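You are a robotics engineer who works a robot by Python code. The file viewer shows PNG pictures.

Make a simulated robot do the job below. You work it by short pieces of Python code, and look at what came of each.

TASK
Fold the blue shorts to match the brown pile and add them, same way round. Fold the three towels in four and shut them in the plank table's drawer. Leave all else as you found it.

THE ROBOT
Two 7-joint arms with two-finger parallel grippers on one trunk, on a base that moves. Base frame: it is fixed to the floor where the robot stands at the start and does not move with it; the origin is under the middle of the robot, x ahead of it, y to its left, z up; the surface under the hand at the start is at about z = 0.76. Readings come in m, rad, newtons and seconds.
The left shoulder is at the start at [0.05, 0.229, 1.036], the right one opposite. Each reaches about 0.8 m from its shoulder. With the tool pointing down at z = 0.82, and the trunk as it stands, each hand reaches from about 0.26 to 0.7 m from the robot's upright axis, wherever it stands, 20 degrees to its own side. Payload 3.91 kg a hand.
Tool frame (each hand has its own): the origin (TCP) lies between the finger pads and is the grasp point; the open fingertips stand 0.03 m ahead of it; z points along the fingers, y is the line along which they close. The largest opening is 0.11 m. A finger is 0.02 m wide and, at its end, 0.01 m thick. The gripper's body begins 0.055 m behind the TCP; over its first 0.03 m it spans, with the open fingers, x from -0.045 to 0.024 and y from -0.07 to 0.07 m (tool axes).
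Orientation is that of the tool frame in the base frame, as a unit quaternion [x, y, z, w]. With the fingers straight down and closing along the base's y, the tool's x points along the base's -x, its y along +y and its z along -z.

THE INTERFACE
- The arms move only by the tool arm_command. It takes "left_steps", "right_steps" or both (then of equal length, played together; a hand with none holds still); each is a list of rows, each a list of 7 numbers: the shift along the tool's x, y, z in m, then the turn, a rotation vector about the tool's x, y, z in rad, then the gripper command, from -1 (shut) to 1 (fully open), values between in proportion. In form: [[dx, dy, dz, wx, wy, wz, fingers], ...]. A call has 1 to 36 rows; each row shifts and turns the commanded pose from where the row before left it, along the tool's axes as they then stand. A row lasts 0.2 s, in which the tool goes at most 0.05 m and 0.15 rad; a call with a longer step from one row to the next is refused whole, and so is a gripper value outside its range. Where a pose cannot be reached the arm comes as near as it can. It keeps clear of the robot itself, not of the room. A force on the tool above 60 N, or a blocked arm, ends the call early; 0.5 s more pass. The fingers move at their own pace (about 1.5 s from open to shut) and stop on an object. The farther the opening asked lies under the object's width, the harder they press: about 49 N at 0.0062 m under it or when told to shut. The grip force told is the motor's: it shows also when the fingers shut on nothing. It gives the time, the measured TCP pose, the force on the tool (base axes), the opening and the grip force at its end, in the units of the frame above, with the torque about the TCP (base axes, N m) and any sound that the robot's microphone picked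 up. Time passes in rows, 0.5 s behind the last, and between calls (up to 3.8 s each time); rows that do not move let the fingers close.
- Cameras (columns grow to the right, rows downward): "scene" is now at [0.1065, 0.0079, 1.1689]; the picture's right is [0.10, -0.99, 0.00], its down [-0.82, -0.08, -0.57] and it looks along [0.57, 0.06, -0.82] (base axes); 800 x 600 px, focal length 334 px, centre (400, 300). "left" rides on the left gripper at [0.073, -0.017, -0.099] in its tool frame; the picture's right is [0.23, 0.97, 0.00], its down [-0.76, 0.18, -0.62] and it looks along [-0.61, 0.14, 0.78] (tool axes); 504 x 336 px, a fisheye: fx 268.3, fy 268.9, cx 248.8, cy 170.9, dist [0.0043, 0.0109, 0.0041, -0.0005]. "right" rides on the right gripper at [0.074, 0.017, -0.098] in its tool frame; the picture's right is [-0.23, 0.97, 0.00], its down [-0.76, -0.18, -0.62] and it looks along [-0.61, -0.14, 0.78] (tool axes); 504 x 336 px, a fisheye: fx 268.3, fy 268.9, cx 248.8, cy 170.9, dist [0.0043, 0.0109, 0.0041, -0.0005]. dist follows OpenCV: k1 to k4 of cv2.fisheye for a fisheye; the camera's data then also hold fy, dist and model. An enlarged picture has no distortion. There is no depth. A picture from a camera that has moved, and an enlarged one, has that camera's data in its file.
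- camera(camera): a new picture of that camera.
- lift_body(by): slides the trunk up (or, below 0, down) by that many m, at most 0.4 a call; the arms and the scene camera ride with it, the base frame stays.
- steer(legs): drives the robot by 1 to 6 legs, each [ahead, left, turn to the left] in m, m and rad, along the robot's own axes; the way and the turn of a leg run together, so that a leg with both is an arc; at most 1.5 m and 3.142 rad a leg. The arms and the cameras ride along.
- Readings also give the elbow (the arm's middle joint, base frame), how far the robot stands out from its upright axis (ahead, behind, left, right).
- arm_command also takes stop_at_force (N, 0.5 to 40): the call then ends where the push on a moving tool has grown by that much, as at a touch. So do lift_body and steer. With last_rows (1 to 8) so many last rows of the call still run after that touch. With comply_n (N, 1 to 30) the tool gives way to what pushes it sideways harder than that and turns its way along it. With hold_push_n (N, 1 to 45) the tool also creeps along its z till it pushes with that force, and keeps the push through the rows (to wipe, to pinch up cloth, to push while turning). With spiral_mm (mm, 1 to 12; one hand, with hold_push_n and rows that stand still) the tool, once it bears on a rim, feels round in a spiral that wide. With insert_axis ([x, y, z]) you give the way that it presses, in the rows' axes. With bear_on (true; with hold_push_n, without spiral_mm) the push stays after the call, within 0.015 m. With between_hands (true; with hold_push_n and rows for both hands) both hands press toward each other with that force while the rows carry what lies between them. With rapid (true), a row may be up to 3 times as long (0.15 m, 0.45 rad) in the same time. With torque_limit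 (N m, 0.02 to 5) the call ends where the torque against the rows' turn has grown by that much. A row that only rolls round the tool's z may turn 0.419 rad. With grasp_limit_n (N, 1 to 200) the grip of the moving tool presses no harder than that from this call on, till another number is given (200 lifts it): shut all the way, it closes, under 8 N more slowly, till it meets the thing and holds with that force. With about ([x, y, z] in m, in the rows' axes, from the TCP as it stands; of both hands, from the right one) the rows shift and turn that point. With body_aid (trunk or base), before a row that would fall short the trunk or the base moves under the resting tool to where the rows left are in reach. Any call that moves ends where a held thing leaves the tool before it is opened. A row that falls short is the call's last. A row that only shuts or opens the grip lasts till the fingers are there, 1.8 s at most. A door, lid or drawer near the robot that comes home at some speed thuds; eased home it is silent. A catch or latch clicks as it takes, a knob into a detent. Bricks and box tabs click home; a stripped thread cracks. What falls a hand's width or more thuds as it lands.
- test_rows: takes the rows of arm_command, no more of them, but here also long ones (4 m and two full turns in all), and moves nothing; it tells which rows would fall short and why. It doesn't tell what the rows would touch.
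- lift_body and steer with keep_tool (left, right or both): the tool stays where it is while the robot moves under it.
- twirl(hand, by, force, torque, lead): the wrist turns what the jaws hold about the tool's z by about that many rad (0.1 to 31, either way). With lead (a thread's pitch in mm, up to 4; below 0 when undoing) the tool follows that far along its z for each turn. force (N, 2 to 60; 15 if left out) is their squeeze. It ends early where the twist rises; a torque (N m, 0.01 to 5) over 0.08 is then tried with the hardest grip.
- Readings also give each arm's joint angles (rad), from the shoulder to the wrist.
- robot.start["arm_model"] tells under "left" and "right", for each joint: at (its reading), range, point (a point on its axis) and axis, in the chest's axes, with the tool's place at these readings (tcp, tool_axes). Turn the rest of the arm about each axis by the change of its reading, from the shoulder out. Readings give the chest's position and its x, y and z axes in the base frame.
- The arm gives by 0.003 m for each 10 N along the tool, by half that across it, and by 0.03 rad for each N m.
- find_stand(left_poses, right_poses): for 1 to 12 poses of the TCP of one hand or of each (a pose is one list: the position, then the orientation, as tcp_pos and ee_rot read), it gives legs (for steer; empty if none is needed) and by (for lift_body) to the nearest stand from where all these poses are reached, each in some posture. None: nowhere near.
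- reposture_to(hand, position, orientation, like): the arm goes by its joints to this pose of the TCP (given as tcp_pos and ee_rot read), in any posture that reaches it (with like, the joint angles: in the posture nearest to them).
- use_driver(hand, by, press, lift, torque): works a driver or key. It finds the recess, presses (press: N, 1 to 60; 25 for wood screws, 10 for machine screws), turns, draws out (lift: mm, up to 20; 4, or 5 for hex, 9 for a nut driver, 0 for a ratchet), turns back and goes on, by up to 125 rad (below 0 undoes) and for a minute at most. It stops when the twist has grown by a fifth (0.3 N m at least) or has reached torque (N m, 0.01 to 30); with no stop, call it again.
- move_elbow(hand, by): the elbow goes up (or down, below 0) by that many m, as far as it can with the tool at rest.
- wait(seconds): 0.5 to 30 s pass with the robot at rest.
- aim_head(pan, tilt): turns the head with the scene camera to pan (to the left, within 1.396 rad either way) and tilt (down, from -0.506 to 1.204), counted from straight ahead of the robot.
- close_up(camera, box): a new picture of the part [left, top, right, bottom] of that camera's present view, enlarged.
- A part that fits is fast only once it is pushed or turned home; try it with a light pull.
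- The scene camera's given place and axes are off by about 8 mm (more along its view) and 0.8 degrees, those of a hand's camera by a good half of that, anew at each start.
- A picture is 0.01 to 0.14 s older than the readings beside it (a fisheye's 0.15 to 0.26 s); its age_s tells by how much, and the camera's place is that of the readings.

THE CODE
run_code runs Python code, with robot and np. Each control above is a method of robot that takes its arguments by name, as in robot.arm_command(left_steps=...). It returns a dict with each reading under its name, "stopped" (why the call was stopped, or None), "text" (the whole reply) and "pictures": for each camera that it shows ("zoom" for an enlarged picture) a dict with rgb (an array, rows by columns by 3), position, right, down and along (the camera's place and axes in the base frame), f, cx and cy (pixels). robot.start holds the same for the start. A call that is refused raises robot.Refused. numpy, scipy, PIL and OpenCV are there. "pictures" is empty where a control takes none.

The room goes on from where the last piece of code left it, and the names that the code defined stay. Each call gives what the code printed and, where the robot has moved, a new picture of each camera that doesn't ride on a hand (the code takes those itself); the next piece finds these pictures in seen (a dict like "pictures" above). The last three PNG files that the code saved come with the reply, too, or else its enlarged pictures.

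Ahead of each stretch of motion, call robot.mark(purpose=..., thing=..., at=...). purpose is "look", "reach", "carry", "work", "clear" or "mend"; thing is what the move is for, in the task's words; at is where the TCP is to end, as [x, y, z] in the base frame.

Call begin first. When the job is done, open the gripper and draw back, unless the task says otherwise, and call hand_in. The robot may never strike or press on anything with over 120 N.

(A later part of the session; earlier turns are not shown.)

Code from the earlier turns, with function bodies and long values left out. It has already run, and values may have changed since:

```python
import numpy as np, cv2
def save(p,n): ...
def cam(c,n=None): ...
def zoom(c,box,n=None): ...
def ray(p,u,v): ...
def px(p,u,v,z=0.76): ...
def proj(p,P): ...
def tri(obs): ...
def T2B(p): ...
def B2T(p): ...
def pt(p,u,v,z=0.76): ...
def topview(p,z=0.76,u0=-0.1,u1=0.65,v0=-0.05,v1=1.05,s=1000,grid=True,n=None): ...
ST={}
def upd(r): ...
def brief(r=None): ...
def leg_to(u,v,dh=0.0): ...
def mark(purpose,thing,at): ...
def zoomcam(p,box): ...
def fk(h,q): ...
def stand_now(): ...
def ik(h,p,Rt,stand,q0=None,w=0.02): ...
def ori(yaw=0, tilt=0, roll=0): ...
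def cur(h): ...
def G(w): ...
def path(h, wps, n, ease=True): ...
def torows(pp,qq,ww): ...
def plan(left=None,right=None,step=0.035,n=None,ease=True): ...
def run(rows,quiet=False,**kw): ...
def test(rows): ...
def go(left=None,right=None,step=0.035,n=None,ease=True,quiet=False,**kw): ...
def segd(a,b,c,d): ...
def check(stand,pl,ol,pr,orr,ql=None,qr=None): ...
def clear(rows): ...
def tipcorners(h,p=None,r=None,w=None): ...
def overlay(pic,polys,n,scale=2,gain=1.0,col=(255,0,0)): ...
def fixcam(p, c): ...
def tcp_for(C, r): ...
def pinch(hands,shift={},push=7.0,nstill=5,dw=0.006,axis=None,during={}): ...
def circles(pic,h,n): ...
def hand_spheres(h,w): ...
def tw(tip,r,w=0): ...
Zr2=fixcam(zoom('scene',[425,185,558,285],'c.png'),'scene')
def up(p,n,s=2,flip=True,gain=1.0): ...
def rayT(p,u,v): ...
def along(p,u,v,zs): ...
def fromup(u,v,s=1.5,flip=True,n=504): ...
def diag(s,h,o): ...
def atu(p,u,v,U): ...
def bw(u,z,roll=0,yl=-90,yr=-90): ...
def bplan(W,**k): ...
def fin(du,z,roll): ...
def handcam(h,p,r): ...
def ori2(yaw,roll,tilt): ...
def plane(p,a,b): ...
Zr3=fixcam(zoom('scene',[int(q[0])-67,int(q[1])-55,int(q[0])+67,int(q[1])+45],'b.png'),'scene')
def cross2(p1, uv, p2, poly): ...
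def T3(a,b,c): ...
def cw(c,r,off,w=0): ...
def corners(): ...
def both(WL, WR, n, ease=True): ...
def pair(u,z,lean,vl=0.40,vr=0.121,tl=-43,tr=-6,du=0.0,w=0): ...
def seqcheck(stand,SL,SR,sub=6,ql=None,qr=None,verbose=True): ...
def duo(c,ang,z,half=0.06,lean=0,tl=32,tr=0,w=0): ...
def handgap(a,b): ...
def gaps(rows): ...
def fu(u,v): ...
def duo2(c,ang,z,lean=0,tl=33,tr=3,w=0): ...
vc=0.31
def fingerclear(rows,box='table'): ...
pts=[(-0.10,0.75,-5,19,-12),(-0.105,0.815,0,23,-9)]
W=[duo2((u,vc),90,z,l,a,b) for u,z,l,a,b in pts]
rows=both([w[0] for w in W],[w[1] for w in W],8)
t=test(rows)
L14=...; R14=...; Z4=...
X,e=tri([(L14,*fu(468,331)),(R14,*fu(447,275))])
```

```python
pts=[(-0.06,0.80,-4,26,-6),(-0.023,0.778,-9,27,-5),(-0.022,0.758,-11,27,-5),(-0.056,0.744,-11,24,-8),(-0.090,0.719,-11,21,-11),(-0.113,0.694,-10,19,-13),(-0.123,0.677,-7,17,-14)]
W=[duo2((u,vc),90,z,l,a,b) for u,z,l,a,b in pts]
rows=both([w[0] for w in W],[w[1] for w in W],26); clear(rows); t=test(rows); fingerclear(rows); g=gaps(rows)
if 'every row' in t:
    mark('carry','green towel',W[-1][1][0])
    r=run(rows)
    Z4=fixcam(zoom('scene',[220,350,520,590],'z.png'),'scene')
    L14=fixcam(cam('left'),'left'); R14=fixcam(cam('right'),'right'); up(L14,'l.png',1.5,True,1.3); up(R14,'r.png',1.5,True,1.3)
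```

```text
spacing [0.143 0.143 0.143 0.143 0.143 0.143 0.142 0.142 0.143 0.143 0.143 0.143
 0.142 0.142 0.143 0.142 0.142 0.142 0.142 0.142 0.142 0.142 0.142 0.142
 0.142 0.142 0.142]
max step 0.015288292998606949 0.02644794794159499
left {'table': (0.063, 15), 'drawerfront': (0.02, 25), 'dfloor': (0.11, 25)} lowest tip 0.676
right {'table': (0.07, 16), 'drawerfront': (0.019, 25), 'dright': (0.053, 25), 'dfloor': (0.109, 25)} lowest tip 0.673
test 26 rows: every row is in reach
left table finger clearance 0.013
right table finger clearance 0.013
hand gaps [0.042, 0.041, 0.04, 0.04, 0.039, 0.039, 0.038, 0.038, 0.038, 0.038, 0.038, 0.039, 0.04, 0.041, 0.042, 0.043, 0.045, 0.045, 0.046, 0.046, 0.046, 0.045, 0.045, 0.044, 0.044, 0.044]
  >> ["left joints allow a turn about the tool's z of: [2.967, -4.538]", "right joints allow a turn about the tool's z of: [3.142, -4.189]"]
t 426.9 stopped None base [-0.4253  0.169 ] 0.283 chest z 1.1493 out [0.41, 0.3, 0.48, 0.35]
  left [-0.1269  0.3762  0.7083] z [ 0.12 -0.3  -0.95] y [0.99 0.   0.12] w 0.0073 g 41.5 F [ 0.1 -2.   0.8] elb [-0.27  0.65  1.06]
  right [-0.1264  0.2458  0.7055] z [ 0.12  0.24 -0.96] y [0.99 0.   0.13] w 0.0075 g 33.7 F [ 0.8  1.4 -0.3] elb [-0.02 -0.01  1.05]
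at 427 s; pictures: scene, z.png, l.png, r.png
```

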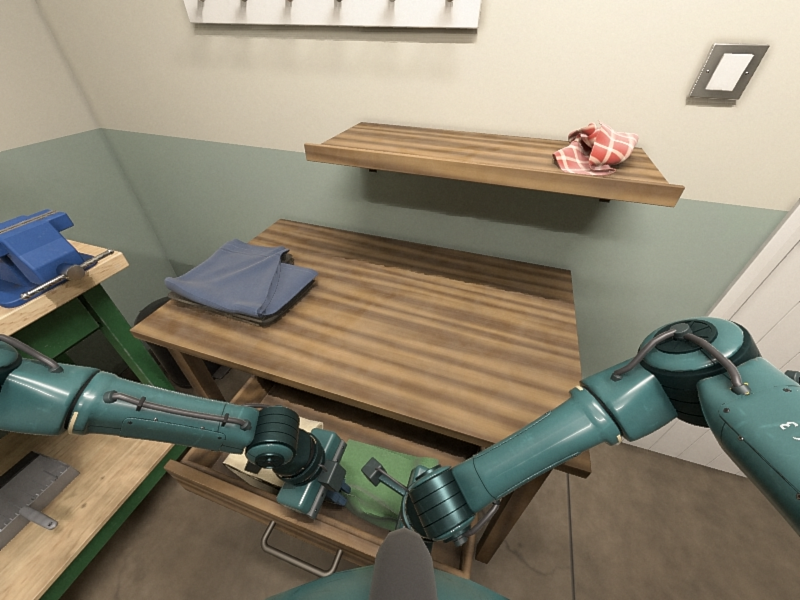

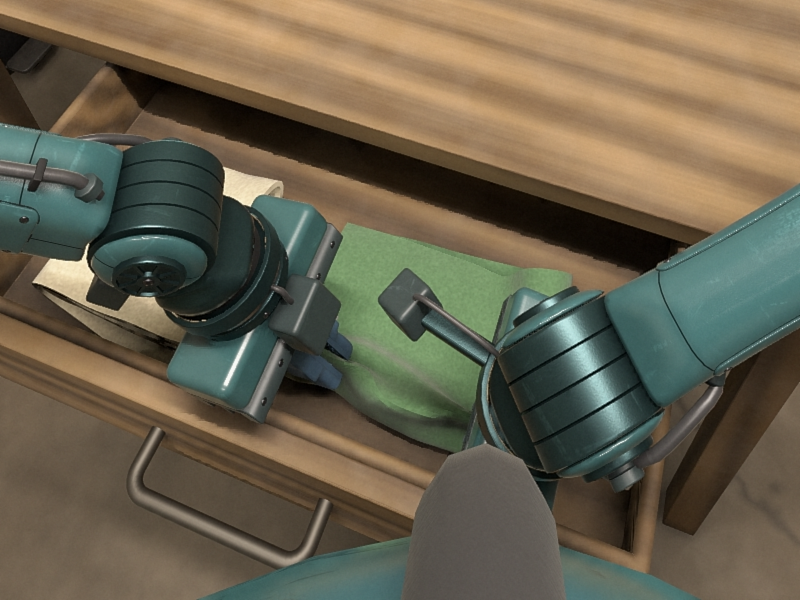

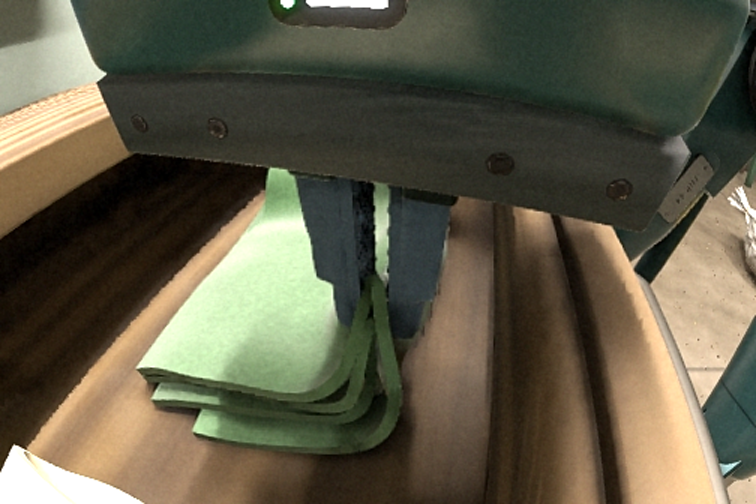

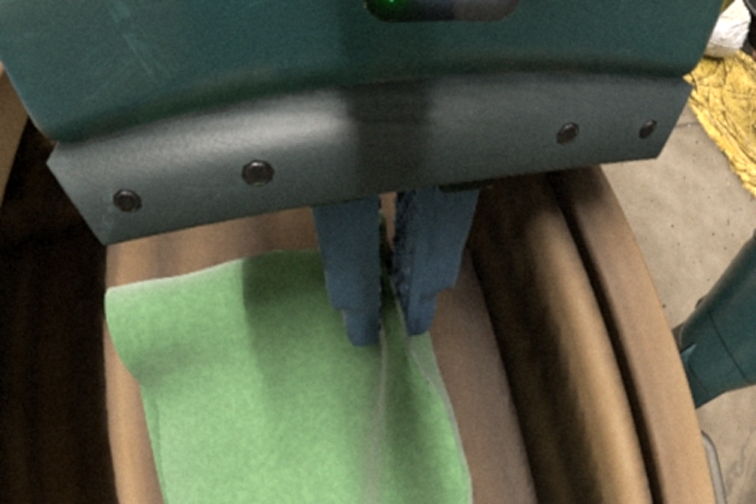

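```python
pts=[(-0.128,0.677,-7,0.014),(-0.132,0.678,-7,0.026),(-0.134,0.682,-7,0.032),(-0.139,0.70,-7,0.034),(-0.140,0.73,-6,0.036),(-0.125,0.785,-3,0.04)]
W=[duo2((u,vc),90,z,l,17,-14,w) for u,z,l,w in pts]
rows=both([w[0] for w in W],[w[1] for w in W],12,False); clear(rows); t=test(rows); fingerclear(rows,'drawerfront')
if 'every row' in t:
    mark('clear','green towel',W[-1][1][0])
    r=run(rows)
    Z4=fixcam(zoom('scene',[220,350,520,590],'z.png'),'scene')
    L14=fixcam(cam('left'),'left'); R14=fixcam(cam('right'),'right'); up(L14,'l.png',1.5,True,1.3); up(R14,'r.png',1.5,True,1.3)
```

```text
spacing [0.142 0.142 0.142 0.142 0.142 0.142 0.142 0.142 0.142 0.142 0.142 0.142
 0.142]
max step 0.033169582165851696 0.026179938779914952
left {'table': (0.085, 0), 'drawerfront': (0.019, 0), 'dfloor': (0.109, 0)} lowest tip 0.675
right {'table': (0.085, 0), 'drawerfront': (0.018, 0), 'dright': (0.053, 1), 'dfloor': (0.108, 0)} lowest tip 0.673
test 12 rows: every row is in reach
left drawerfront finger clearance 0.000
right drawerfront finger clearance 0.000
  >> ["left joints allow a turn about the tool's z of: [2.443, -3.665]", "right joints allow a turn about the tool's z of: [3.316, -4.189]"]
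t 429.9 stopped None base [-0.4252  0.169 ] 0.283 chest z 1.1491 out [0.41, 0.3, 0.5, 0.38]
  left [-0.1253  0.376   0.8168] z [ 0.04 -0.29 -0.95] y [1.   0.   0.05] w 0.0402 g 0.1 F [0.2 0.2 0.3] elb [-0.28  0.67  1.12]
  right [-0.1252  0.2446  0.8146] z [ 0.04  0.25 -0.97] y [1.   0.   0.04] w 0.0402 g 0.1 F [ 0.4 -0.5 -1. ] elb [-0.   -0.04  1.13]
at 430 s; pictures: scene, z.png, l.png, r.png
```

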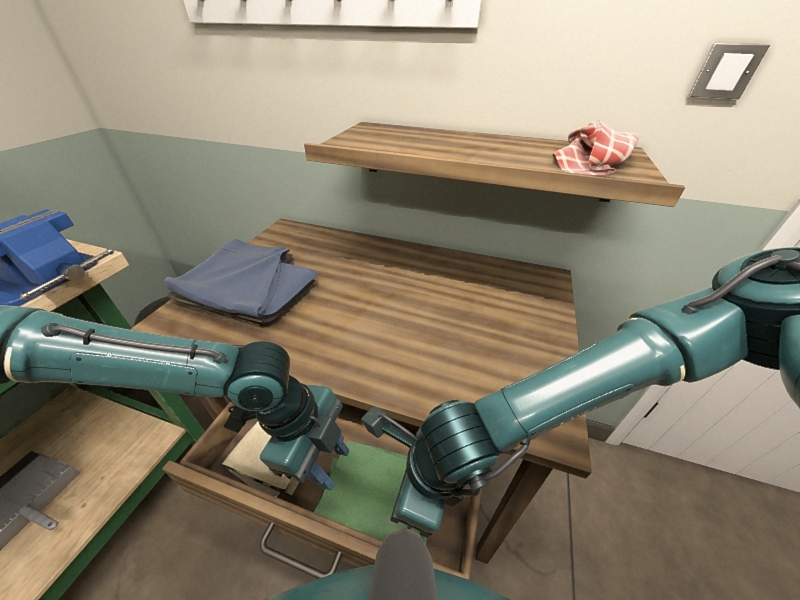

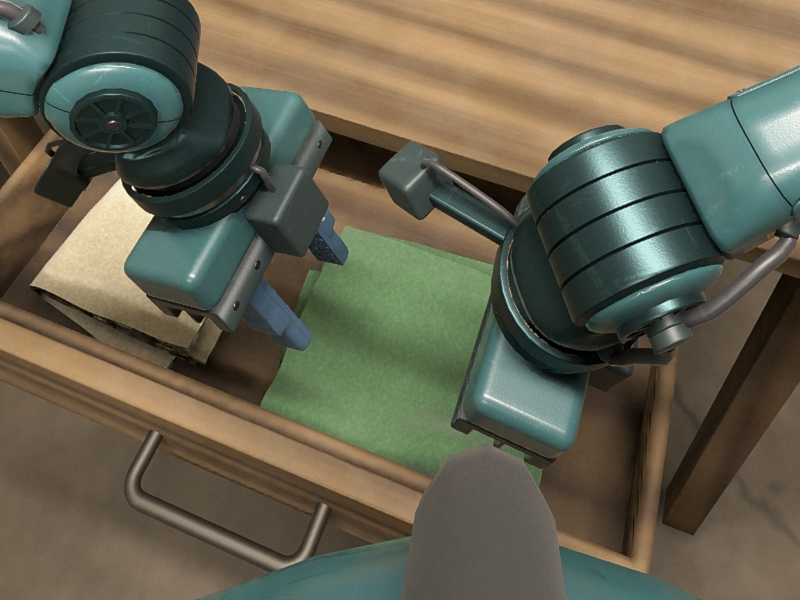

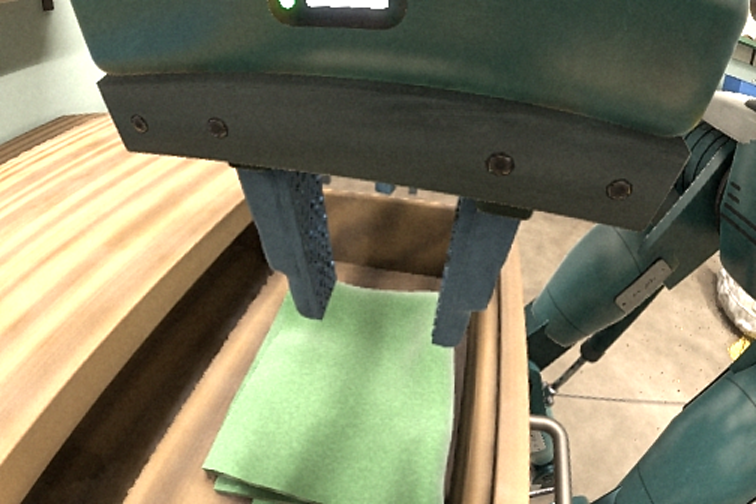

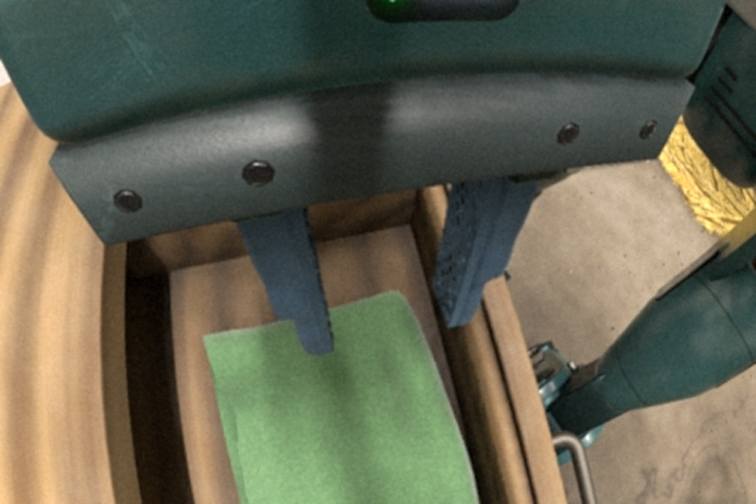

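```python
S=fixcam(cam('scene'),'scene')
Zr1=fixcam(zoom('scene',[535,100,655,190],'z.png'),'scene')
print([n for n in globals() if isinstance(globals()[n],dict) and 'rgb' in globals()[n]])
```

```text
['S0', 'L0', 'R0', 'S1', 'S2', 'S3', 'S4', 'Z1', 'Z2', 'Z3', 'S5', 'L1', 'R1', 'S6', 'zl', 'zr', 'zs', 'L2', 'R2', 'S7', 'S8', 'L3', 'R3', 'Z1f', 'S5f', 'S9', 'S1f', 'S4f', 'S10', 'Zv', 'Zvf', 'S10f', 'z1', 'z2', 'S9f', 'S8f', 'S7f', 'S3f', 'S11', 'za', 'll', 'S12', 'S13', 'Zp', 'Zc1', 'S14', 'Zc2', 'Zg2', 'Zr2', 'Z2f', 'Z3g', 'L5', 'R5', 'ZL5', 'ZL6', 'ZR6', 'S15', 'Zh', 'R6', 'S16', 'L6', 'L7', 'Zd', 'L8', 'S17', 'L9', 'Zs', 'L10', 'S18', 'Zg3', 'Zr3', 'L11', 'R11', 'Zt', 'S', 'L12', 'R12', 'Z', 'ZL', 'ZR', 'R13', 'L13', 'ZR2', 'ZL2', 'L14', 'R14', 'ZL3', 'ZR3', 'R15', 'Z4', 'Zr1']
at 430 s; pictures: z.png
```

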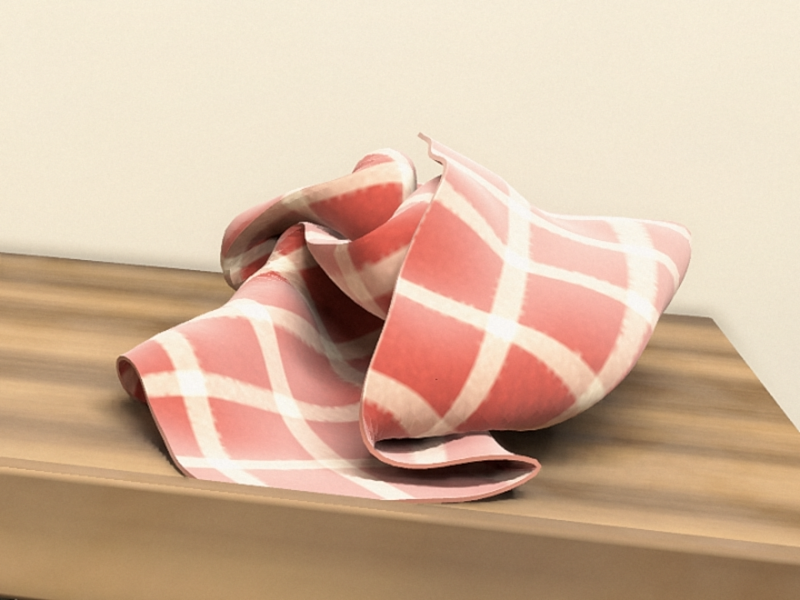

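```python
for n in('Zr2','Zr3'):
    p=globals()[n]; print(n,B2T(p['position']),p['f'],p['rgb'].shape); save(p,n+'.png')
print(B2T(Zr1['position']),Zr1['f'])
for n in ('R5','R6','R11','L5','L6','L7','L8','L9','L10','L11','R12','L12','R13'):
    p=globals()[n]; print(n,B2T(p['position']))
```

```text
Zr2 [-0.1428  0.5248  1.4129] 2002.4 (600, 800, 3)
Zr3 [-0.3036  0.1744  1.4283] 1992.5 (600, 800, 3)
[-0.3098  0.2087  1.3047] 2224.9
R5 [0.3861 0.382  1.3078]
R6 [0.0295 0.183  0.9135]
R11 [0.0983 0.028  1.1374]
L5 [0.2972 0.7565 1.1933]
L6 [0.0394 0.4416 0.8885]
L7 [-0.0054  0.5043  0.9913]
L8 [-0.1223  0.5305  0.7531]
L9 [-0.2243  0.4427  0.8167]
L10 [-0.1332  0.5409  0.9555]
L11 [0.0857 0.3726 1.3721]
R12 [0.0983 0.028  1.1374]
L12 [0.0857 0.3726 1.3721]
R13 [-0.0197  0.1646  1.1456]
at 430 s; pictures: Zr2.png, Zr3.png
```

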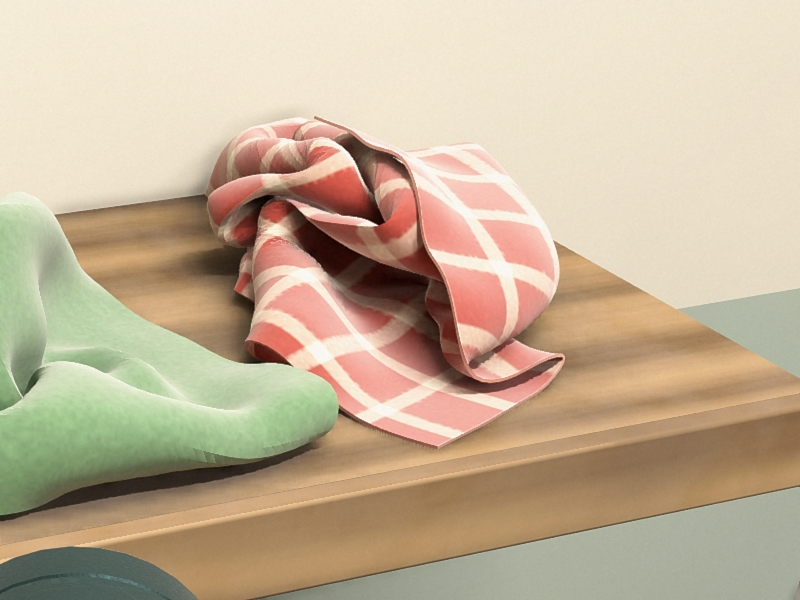

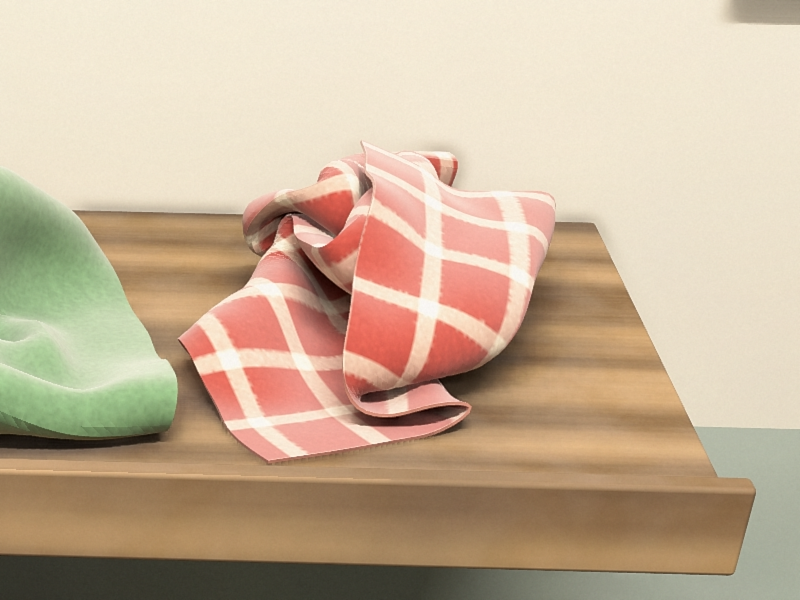

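```python
def T(*o):
    X,e=tri(list(o)); return B2T(X),e
print('front',T((Zr2,440,447),(Zr3,269,462)))
print('top',T((Zr2,314,117),(Zr3,362,141),(Zr1,420,133)), T((Zr2,314,117),(Zr3,362,141)))
print('fold',T((Zr2,562,355),(Zr3,469,407),(Zr1,539,465)))
polyZ2=[(440,447),(490,422),(530,398),(552,380),(562,357),(545,362),(515,378),(485,382),(468,372),(458,335),(445,285),(425,240),(420,195),(408,163),(385,150),(360,140),(345,128),(314,117)]
E=[]
for uv in [(269,462),(350,449),(420,437),(462,420),(469,407),(440,405),(390,416),(358,408),(344,370),(352,300),(360,240),(372,200),(366,172),(366,158),(362,141)]:
    q=cross2(Zr3,uv,Zr2,polyZ2); E.append(q[0]); print(uv,q)
print('crossings',T((Zr2,503,266),(Zr3,428,308),(Zr1,503,326)),T((Zr2,465,215),(Zr3,433,247),(Zr1,517,262)),T((Zr2,430,175),(Zr3,433,195),(Zr1,518,205)))
print(T((Zr2,318,355),(Zr3,228,358),(Zr1,188,380)),T((Zr2,370,415),(Zr3,262,424),(Zr1,220,463)),T((Zr2,435,382),(Zr3,332,414),(Zr1,335,465)))
```

```text
front (array([0.364 , 0.1124, 1.099 ]), [0.0006, 0.0006])
top (array([0.5279, 0.071 , 1.1596]), [0.0009, 0.0004, 0.0009]) (array([0.5267, 0.0715, 1.1605]), [0.0004, 0.0004])
fold (array([0.4005, 0.0356, 1.105 ]), [0.0015, 0.001, 0.0012])
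(269, 462) (array([0.364 , 0.1124, 1.099 ]), 0.0006)
(350, 449) (array([0.3782, 0.0819, 1.0972]), 0.0001)
(420, 437) (array([0.3906, 0.0548, 1.0968]), 0.0)
(462, 420) (array([0.3988, 0.0387, 1.1001]), 0.0)
(469, 407) (array([0.3993, 0.0367, 1.1052]), 0.0)
(440, 405) (array([0.3847, 0.0502, 1.1123]), 0.0)
(390, 416) (array([0.3646, 0.0709, 1.117 ]), 0.0)
(358, 408) (array([0.3478, 0.0849, 1.1275]), 0.0)
(344, 370) (array([0.397 , 0.0849, 1.1195]), 0.0)
(352, 300) (array([0.4183, 0.0822, 1.1374]), 0.0001)
(360, 240) (array([0.4387, 0.0791, 1.1524]), 0.0001)
(372, 200) (array([0.455 , 0.0742, 1.1617]), 0.0)
(366, 172) (array([0.4759, 0.075 , 1.1649]), 0.0)
(366, 158) (array([0.4968, 0.0729, 1.1633]), 0.0)
(362, 141) (array([0.522 , 0.0721, 1.1617]), 0.0)
crossings (array([0.4223, 0.0523, 1.1337]), [0.0015, 0.0009, 0.0013]) (array([0.4542, 0.0482, 1.143 ]), [0.0004, 0.0017, 0.0015]) (array([0.4805, 0.0473, 1.1518]), [0.002, 0.0031, 0.0011])
(array([0.4238, 0.1259, 1.1109]), [0.0002, 0.0006, 0.0004]) (array([0.4047, 0.1129, 1.0938]), [0.0005, 0.0003, 0.0005]) (array([0.408 , 0.0844, 1.0978]), [0.0024, 0.0019, 0.0019])
at 430 s; pictures: none, as the robot has not moved
```

```python
s0=stand_now(); F=np.array([0.364,0.1124,1.099])
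e1=np.array([np.cos(np.radians(-66)),np.sin(np.radians(-66)),0]); e2=np.array([np.cos(np.radians(23)),np.sin(np.radians(23)),0])
for tilt in (22,28,34):
    o=ori(383,tilt); tip=F+0.016*e2+0.011*e1+[0,0,0.005]
    p=tw(tip,o)[0]
    for cz in (1.24,1.28):
        q,e,er,pts=ik('right',p,o,(s0[0],s0[1],s0[2],cz),[1.7,0,-2.0,0.7,-1.2,1.0,-2.3]); print(tilt,cz,q.round(2),round(e,3),round(er,3),pts[3].round(2),pts[5].round(2))
print(ST['right_joint angles'])
```

```text
22 1.24 [ 1.7   0.36 -1.67  0.56 -1.56  1.18 -2.97] 0.02 0.121 [-0.01 -0.04  1.28] [0.27 0.08 1.3 ]
22 1.28 [ 1.64  0.36 -1.69  0.56 -1.56  1.12 -2.97] 0.019 0.113 [-0.   -0.04  1.3 ] [0.27 0.08 1.3 ]
28 1.24 [ 1.69  0.4  -1.68  0.62 -1.56  1.1  -2.97] 0.011 0.072 [-0.01 -0.05  1.27] [0.27 0.07 1.29]
28 1.28 [ 1.63  0.4  -1.7   0.63 -1.56  1.03 -2.97] 0.01 0.065 [-0.   -0.05  1.3 ] [0.27 0.07 1.29]
34 1.24 [ 1.69  0.46 -1.7   0.7  -1.55  1.   -2.97] 0.004 0.026 [-0.01 -0.07  1.27] [0.26 0.06 1.28]
34 1.28 [ 1.63  0.46 -1.73  0.7  -1.54  0.93 -2.97] 0.003 0.02 [-0.01 -0.07  1.29] [0.26 0.06 1.29]
[1.543, 0.349, -2.098, 2.126, -2.101, 0.958, 0.665]
at 430 s; pictures: none, as the robot has not moved
```

```python
oP=ori(369,30); dP=oP.apply([0,1,0]); print(dP)
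tipP=F+0.019*e2+0.019*e1
mark('reach','red checked towel',tw(tipP,oP)[0])
r=robot.lift_body(by=0.128); upd(r); brief()
pl,rl=cur('left'); pr,rr=cur('right')
hovP=tw(tipP+[-0.012,0,0.04],oP,0.036)
oW=ori(-90,70)
WL=[tw((-0.06,0.39,0.945),ori(-90,35),0.04),tw((0.02,0.39,0.98),ori(-90,55),0.04),tw((0.08,0.37,1.0),oW,0.04)]
WR=[tw((0.0,0.19,1.02),ori(300,-2),0.04),tw((0.19,0.13,1.145),ori(340,17),0.038),hovP]
rows=both(WL,WR,22); clear(rows); g=gaps(rows); t=test(rows); fingerclear(rows,'lip')
```

```text
[-0.1564  0.9877 -0.    ]
t 432.1 stopped None base [-0.4252  0.169 ] 0.283 chest z 1.2784 out [0.41, 0.3, 0.5, 0.38]
  left [-0.1258  0.376   0.9442] z [ 0.04 -0.29 -0.95] y [1.   0.   0.05] w 0.0402 g 0.0 F [-0.2  0.6 -0.2] elb [-0.28  0.67  1.25]
  right [-0.1258  0.2446  0.9412] z [ 0.04  0.24 -0.97] y [1.   0.   0.04] w 0.0402 g 0.0 F [ 0.3 -0.1 -0.7] elb [-0.   -0.04  1.26]
spacing [0.143 0.151 0.16  0.172 0.185 0.2   0.216 0.233 0.25  0.27  0.293 0.318
 0.342 0.362 0.377 0.389 0.399 0.409 0.418 0.426 0.434 0.44  0.446]
max step 0.042406856796970996 0.12842365059051408
left {} lowest tip 0.913
right {'shelf': (0.099, 21), 'lip': (0.082, 21)} lowest tip 0.917
hand gaps [0.054, 0.065, 0.077, 0.092, 0.108, 0.125, 0.142, 0.159, 0.18, 0.204, 0.23, 0.255, 0.276, 0.291, 0.303, 0.315, 0.327, 0.338, 0.348, 0.357, 0.365, 0.371]
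test 22 rows: every row is in reach
left lip finger clearance 0.198
right lip finger clearance 0.022
at 432 s; pictures: scene
```

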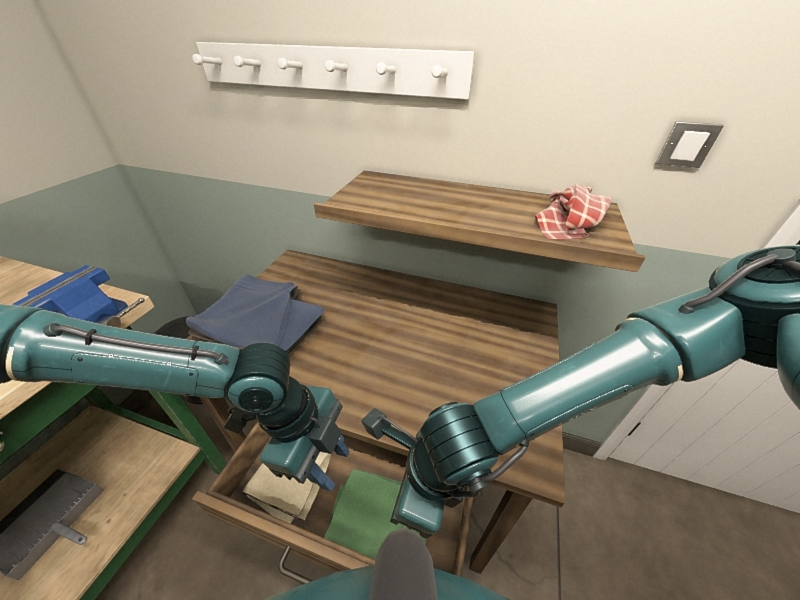

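```python
hovP=tw(tipP+[-0.016,0.004,0.042],oP,0.034)
WR=[tw((0.0,0.19,1.025),ori(300,-2),0.04),tw((0.19,0.135,1.155),ori(340,17),0.038),hovP]
rows=both(WL,WR,22); t=test(rows); fingerclear(rows,'lip')
if 'every row' in t:
    r=run(rows)
    R16=fixcam(cam('right'),'right'); up(R16,'r.png',1.5,True)
    ZR4=fixcam(zoom('right',[150,10,370,230]),'right'); up(ZR4,'zr.png',1.5,True)
    Z5=fixcam(zoom('scene',[510,160,640,260],'z.png'),'scene')
print(T((Zr2,470,375),(Zr3,354,402),(Zr1,370,445)),T((Zr2,490,382),(Zr3,385,416),(Zr1,415,466)))
```

```text
spacing [0.143 0.151 0.161 0.173 0.186 0.201 0.217 0.234 0.252 0.272 0.295 0.319
 0.343 0.364 0.378 0.389 0.399 0.409 0.417 0.424 0.431 0.436 0.441]
max step 0.04293960498376563 0.12842365059051408
test 22 rows: every row is in reach
left lip finger clearance 0.198
right lip finger clearance 0.027
  >> ["left joints allow a turn about the tool's z of: [1.222, -4.887]", "right joints allow a turn about the tool's z of: [5.76, -0.175]"]
t 437.0 stopped None base [-0.4253  0.169 ] 0.283 chest z 1.2764 out [0.76, 0.3, 0.39, 0.38]
  left [0.0799 0.3978 1.0105] z [-0.   -0.94 -0.35] y [ 1. -0.  0.] w 0.0402 g 0.1 F [ 0.5  0.5 -0.1] elb [-0.21  0.57  1.15]
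  right [0.3581 0.104  1.1664] z [ 0.5   0.08 -0.87] y [-0.15  0.99 -0.  ] w 0.0342 g 0.0 F [ 0.4 -0.8 -0.3] elb [-0.01 -0.04  1.32]
(array([0.3965, 0.079 , 1.1067]), [0.0006, 0.0011, 0.0012]) (array([0.4   , 0.0661, 1.1006]), [0.0003, 0.0012, 0.0013])
at 437 s; pictures: scene, r.png, zr.png, z.png
```

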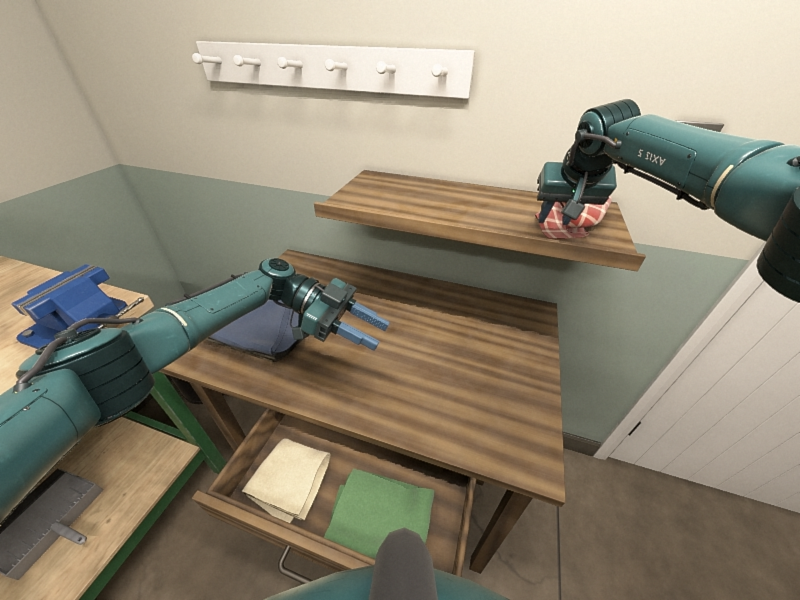

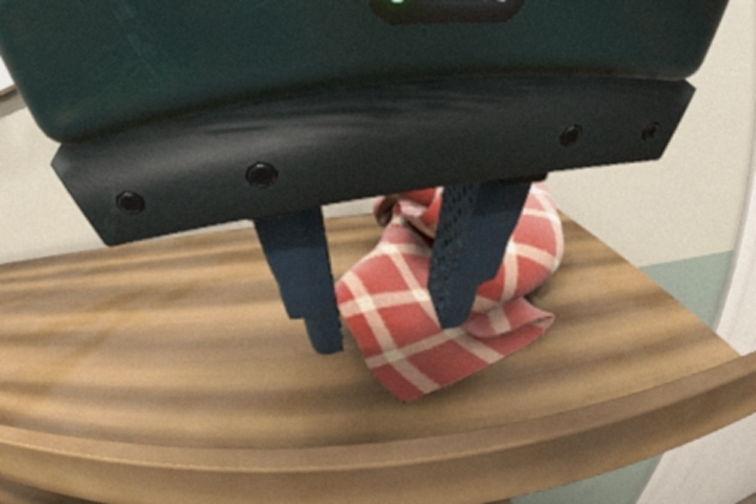

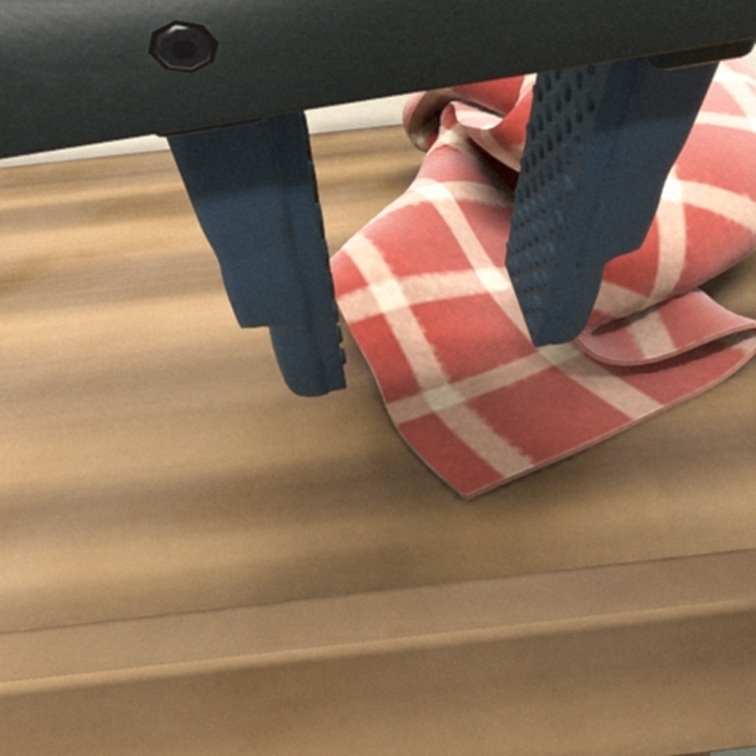

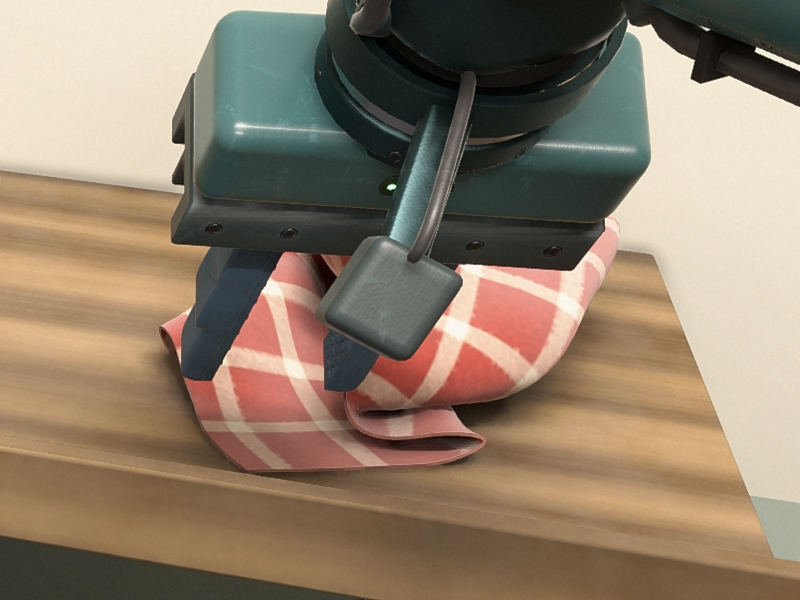

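```python
def fz(u,v): return ((756-u)/1.5,(756-v)/1.5)
for z in(1.099,1.102): print(z,[pt(ZR4,*fz(*uv),z) for uv in[(468,499),(388,412),(650,420),(620,366),(580,342),(440,398)]])
print(T((ZR4,*fz(468,499)),(Zr2,440,447),(Zr3,269,462)))
print('inner tip',T((ZR4,*fz(536,346)),(Z5,326,389))); p,rr=cur('right'); print(p+rr.apply([0.009,-0.017,0.029]))
print('outer tip',T((ZR4,*fz(346,388)),(Z5,212,379)),p+rr.apply([0.009,0.017,0.029]))
print('corner',T((ZR4,*fz(468,499)),(Z5,247,471)))
```

```text
1.099 [array([0.3686, 0.1026, 1.099 ]), array([0.4009, 0.1194, 1.099 ]), array([0.3863, 0.059 , 1.099 ]), array([0.4085, 0.0596, 1.099 ]), array([0.4216, 0.0668, 1.099 ]), array([0.4041, 0.1063, 1.099 ])]
1.102 [array([0.3653, 0.1026, 1.102 ]), array([0.3968, 0.119 , 1.102 ]), array([0.3826, 0.0601, 1.102 ]), array([0.4042, 0.0607, 1.102 ]), array([0.417 , 0.0678, 1.102 ]), array([0.3999, 0.1062, 1.102 ])]
(array([0.3725, 0.1067, 1.0946]), [0.0042, 0.0009, 0.005])
inner tip (array([0.4123, 0.0841, 1.1065]), [0.0039, 0.0039])
[0.3674 0.0882 1.1368]
outer tip (array([0.3925, 0.1275, 1.1135]), [0.0005, 0.0005]) [0.3621 0.1218 1.1368]
corner (array([0.3882, 0.1051, 1.0826]), [0.003, 0.003])
at 437 s; pictures: none, as the robot has not moved
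```

```python
for uv,y in(((536,346),-0.0171),((346,388),0.0171)):
    o,d=rayT(ZR4,*fz(*uv)); ot=rr.inv().apply(o-p); dt=rr.inv().apply(d)
    print(ot+dt*(0.0095-ot[0])/dt[0], 'expect',y)
for uv,y in(((326,389),-0.0171),((212,379),0.0171)):
    o,d=rayT(Z5,*uv); ot=rr.inv().apply(o-p); dt=rr.inv().apply(d)
    print(ot+dt*(0.0095-ot[0])/dt[0], 'expect',y)
print(pt(Z5,247,471,1.10),pt(Z5,350,425,1.107),pt(Z5,205,430,1.10))
```

```text
[ 0.0095 -0.0193  0.0331] expect -0.0171
[0.0095 0.0177 0.0338] expect 0.0171
[ 0.0095 -0.0114  0.042 ] expect -0.0171
[0.0095 0.0252 0.0415] expect 0.0171
[0.3559 0.1127 1.1   ] [0.3875 0.081  1.107 ] [0.3816 0.1264 1.1   ]
at 437 s; pictures: none, as the robot has not moved
```

```python
F=np.array([0.372,0.105,1.099])
tipP=F+0.020*e2+0.012*e1+[0,0,0.008]
rows=plan(right=[tw(tipP,oP,0.034)],n=4); clear(rows); fingerclear(rows,'lip'); t=test(rows)
if 'every row' in t:
    mark('reach','red checked towel',tw(tipP,oP)[0])
    r=run(rows,stop_at_force=6)
    ZR4=fixcam(zoom('right',[150,10,370,230]),'right'); up(ZR4,'zr.png',1.5,True)
```

```text
right {'shelf': (0.067, 3), 'lip': (0.05, 3)} lowest tip 1.102
right lip finger clearance 0.038
test 4 rows: right hand would fall short: row 4 (row 4: joint 7 at its end (1 is at the shoulder); short by 0.004 m and 0.0 rad; no clear posture reaches the last pose from here; it does with the base 0.1 m ahead and 0.0 to the left; it does with the tool turned by [-0.105, -0.506, 0.0] rad about the base axes; with body_aid the robot looks for a place from which the rows are in reach)
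at 437 s; pictures: scene
```

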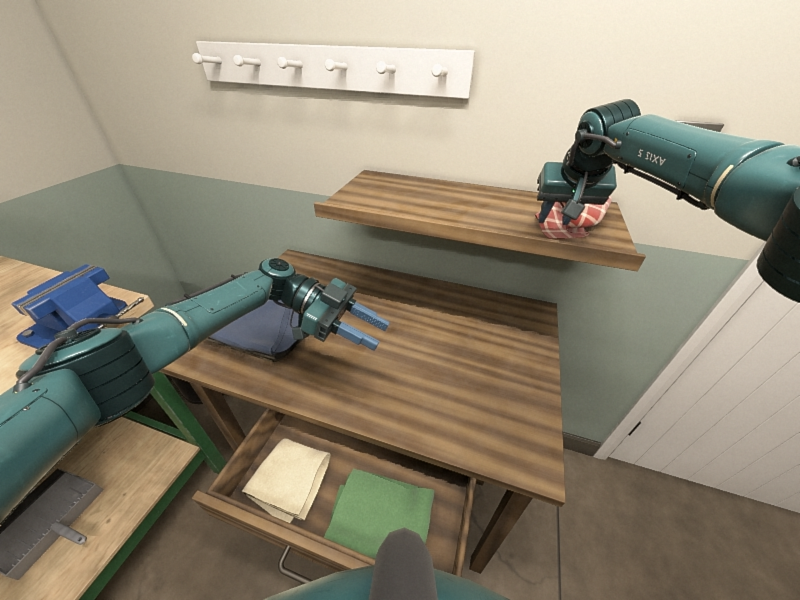

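```python
oP=ori(367,36)
tipP=F+0.021*e2+0.012*e1+[0,0,0.009]
rows=plan(right=[tw(tipP,oP,0.034)],n=4); clear(rows); fingerclear(rows,'lip'); t=test(rows)
if 'every row' in t:
    mark('reach','red checked towel',tw(tipP,oP)[0])
    r=run(rows,stop_at_force=6)
    ZR4=fixcam(zoom('right',[150,10,370,230]),'right'); up(ZR4,'zr.png',1.5,True)
```

```text
right {'shelf': (0.061, 3), 'lip': (0.044, 3)} lowest tip 1.102
right lip finger clearance 0.037
test 4 rows: every row is in reach
  >> ["right joints allow a turn about the tool's z of: [5.585, -0.349]"]
t 439.0 stopped None base [-0.4253  0.169 ] 0.283 chest z 1.2764 out [0.78, 0.3, 0.39, 0.38]
  left [0.0793 0.3982 1.0112] z [-0.   -0.94 -0.35] y [ 1.   -0.01  0.  ] w 0.0402 g 0.1 F [ 0.6  0.6 -0.2] elb [-0.21  0.57  1.16]
  right [0.3779 0.1005 1.136 ] z [ 0.59  0.08 -0.81] y [-0.13  0.99  0.  ] w 0.0342 g 0.1 F [-0.2 -0.6  4.6] elb [-0.   -0.04  1.3 ]
at 439 s; pictures: scene, zr.png
```

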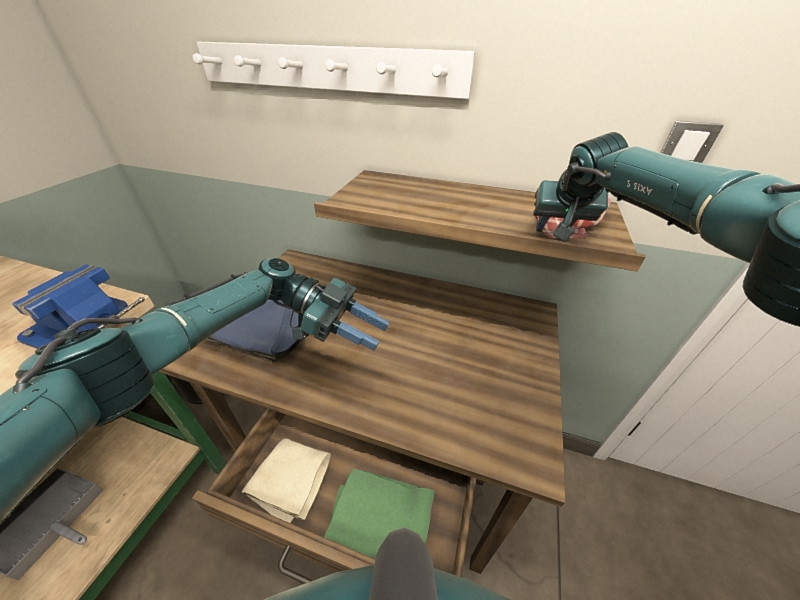

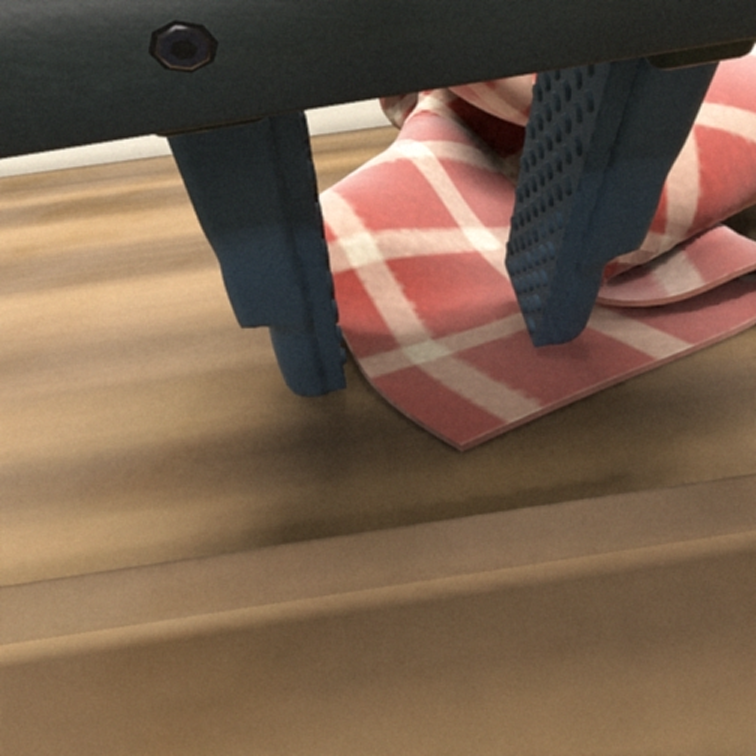

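```python
r=pinch(['right'],push=7,nstill=2,dw=0.005)
ZR4=fixcam(zoom('right',[150,10,370,230]),'right'); up(ZR4,'zr.png',1.5,True)
```

```text
>> ["right joints allow a turn about the tool's z of: [5.585, -0.349]"]
t 444.4 stopped None base [-0.4252  0.169 ] 0.283 chest z 1.2763 out [0.78, 0.3, 0.39, 0.38]
  left [0.0793 0.398  1.0112] z [-0.   -0.94 -0.35] y [ 1.   -0.01  0.  ] w 0.0402 g 0.0 F [ 0.4  0.7 -0.3] elb [-0.21  0.57  1.16]
  right [0.3796 0.1    1.1361] z [ 0.59  0.07 -0.8 ] y [-0.12  0.99 -0.  ] w 0.0021 g 48.7 F [ 1.  -1.7  6.8] elb [-0.   -0.04  1.3 ]
at 444 s; pictures: scene, zr.png
```

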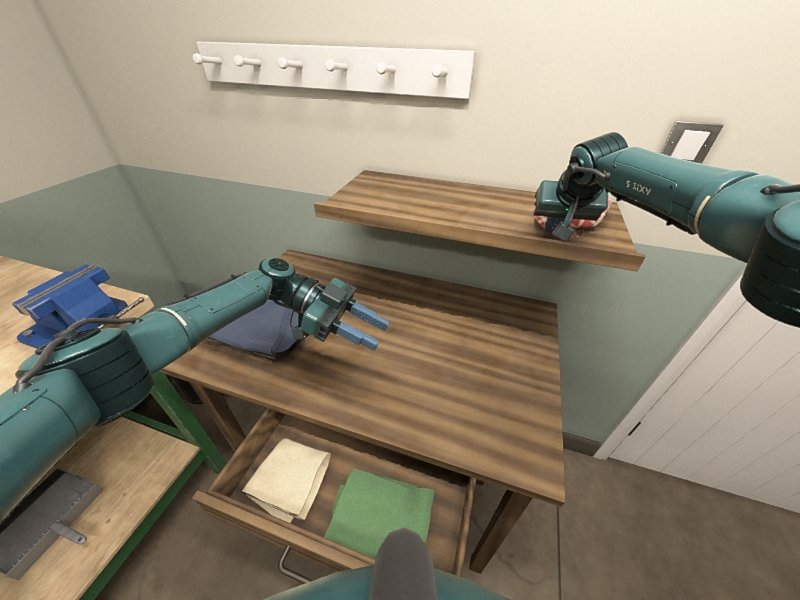

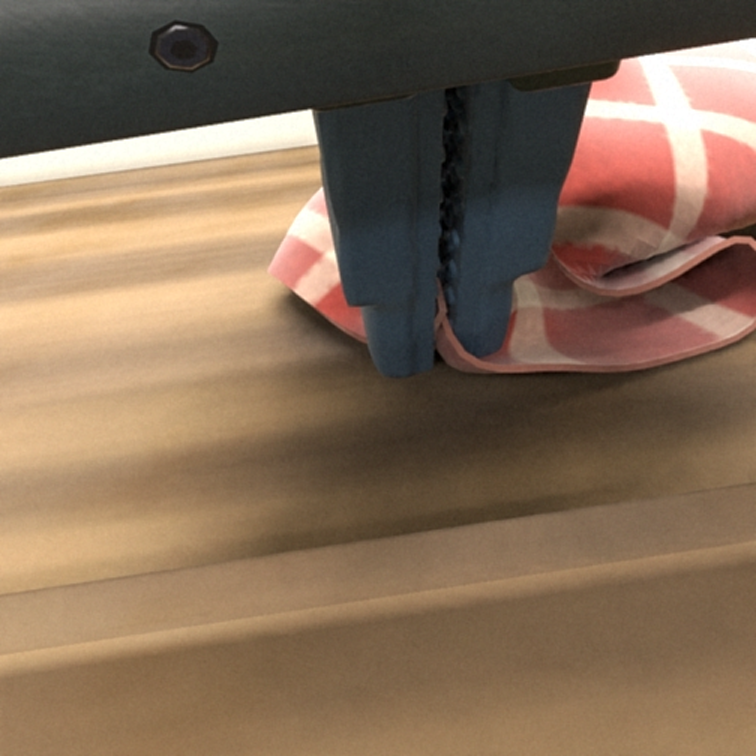

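```python
WR=[tw((0.375,0.102,1.19),ori(362,33)),tw((0.31,0.105,1.285),ori2(345,-8,26)),tw((0.20,0.115,1.315),ori2(312,-14,8)),tw((0.12,0.13,1.295),ori2(278,-10,-10))]
rows=plan(right=WR,n=24); clear(rows); t=test(rows)
if 'every row' in t:
    mark('carry','red checked towel',WR[-1][0])
    r=run(rows)
    robot.wait(seconds=1.0)
    Z6=fixcam(zoom('scene',[380,160,700,480],'z.png'),'scene')
    L16=fixcam(cam('left'),'left'); R16=fixcam(cam('right'),'right'); up(L16,'l.png',1.5,True); up(R16,'r.png',1.5,False)
```

```text
right {'shelf': (0.08, 0), 'lip': (0.063, 0)} lowest tip 1.121
test 24 rows: every row is in reach
  >> ["right joints allow a turn about the tool's z of: [3.84, -2.269]"]
t 449.6 stopped None base [-0.4252  0.169 ] 0.283 chest z 1.2769 out [0.64, 0.3, 0.39, 0.48]
  left [0.08   0.3979 1.0105] z [-0.   -0.94 -0.35] y [ 1. -0.  0.] w 0.0402 g 0.1 F [-0.1  0.6 -0.1] elb [-0.21  0.57  1.16]
  right [0.1173 0.1247 1.3223] z [ 0.13  0.2  -0.97] y [0.98 0.14 0.16] w 0.0019 g 48.9 F [ 0.3 -0.7 -0.9] elb [-0.07 -0.15  1.42]
at 451 s; pictures: scene, z.png, l.png, r.png
```

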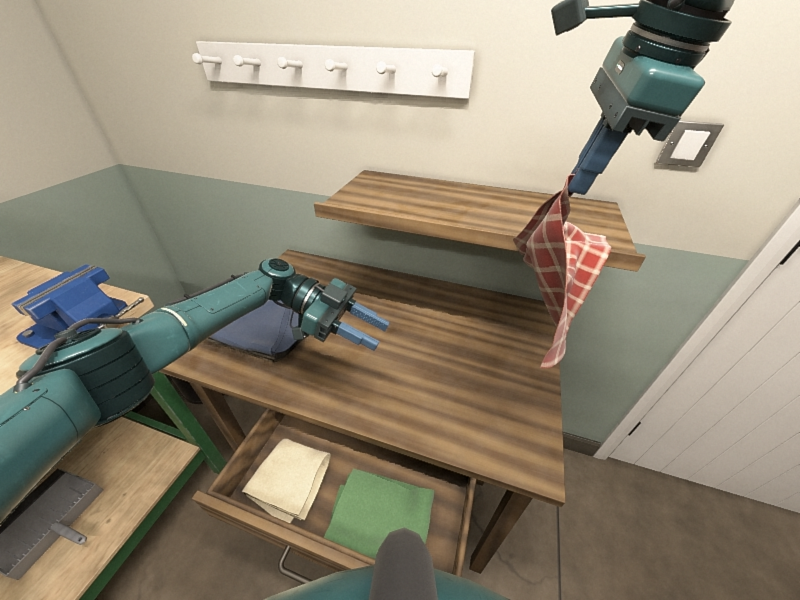

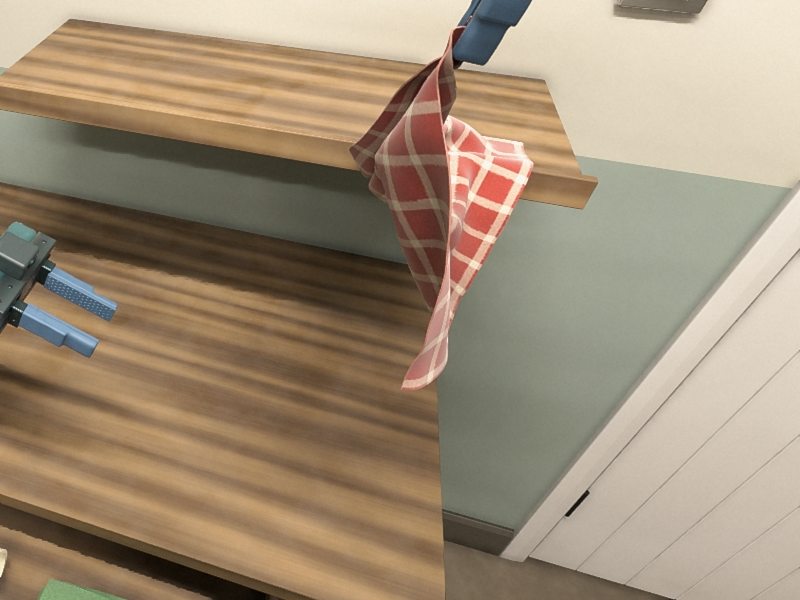

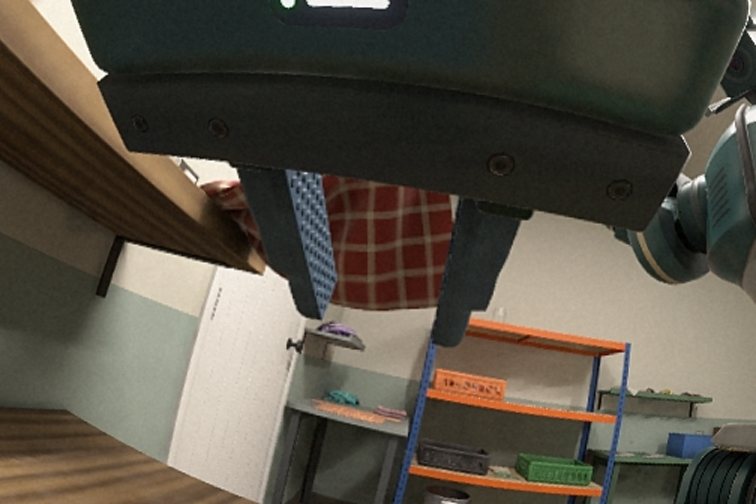

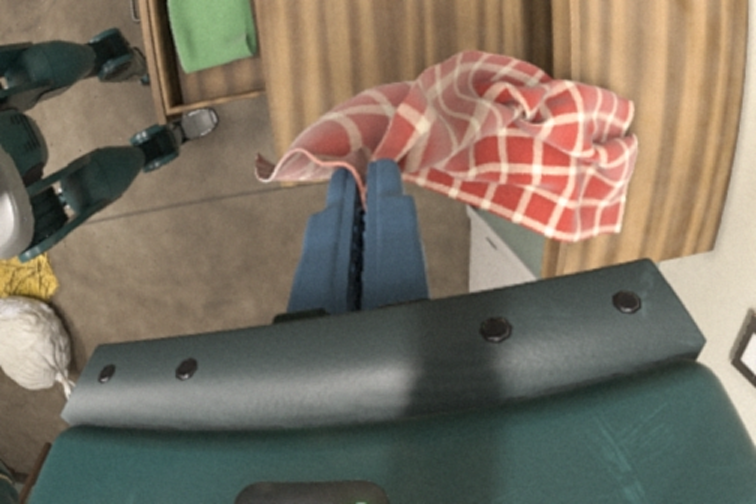

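```python
Z7=fixcam(zoom('scene',[500,260,620,380],'z.png'),'scene')
ZR5=fixcam(zoom('right',[150,40,290,150],'zr.png'),'right')
ZL5=fixcam(zoom('left',[170,100,330,240]),'left'); up(ZL5,'zl.png',1.5,True,1.5)
print(T((Z6,402,388),(R16,258/1.5,154/1.5)))
```

```text
(array([0.0399, 0.1077, 1.0646]), [0.008, 0.008])
at 451 s; pictures: z.png, zr.png, zl.png
```

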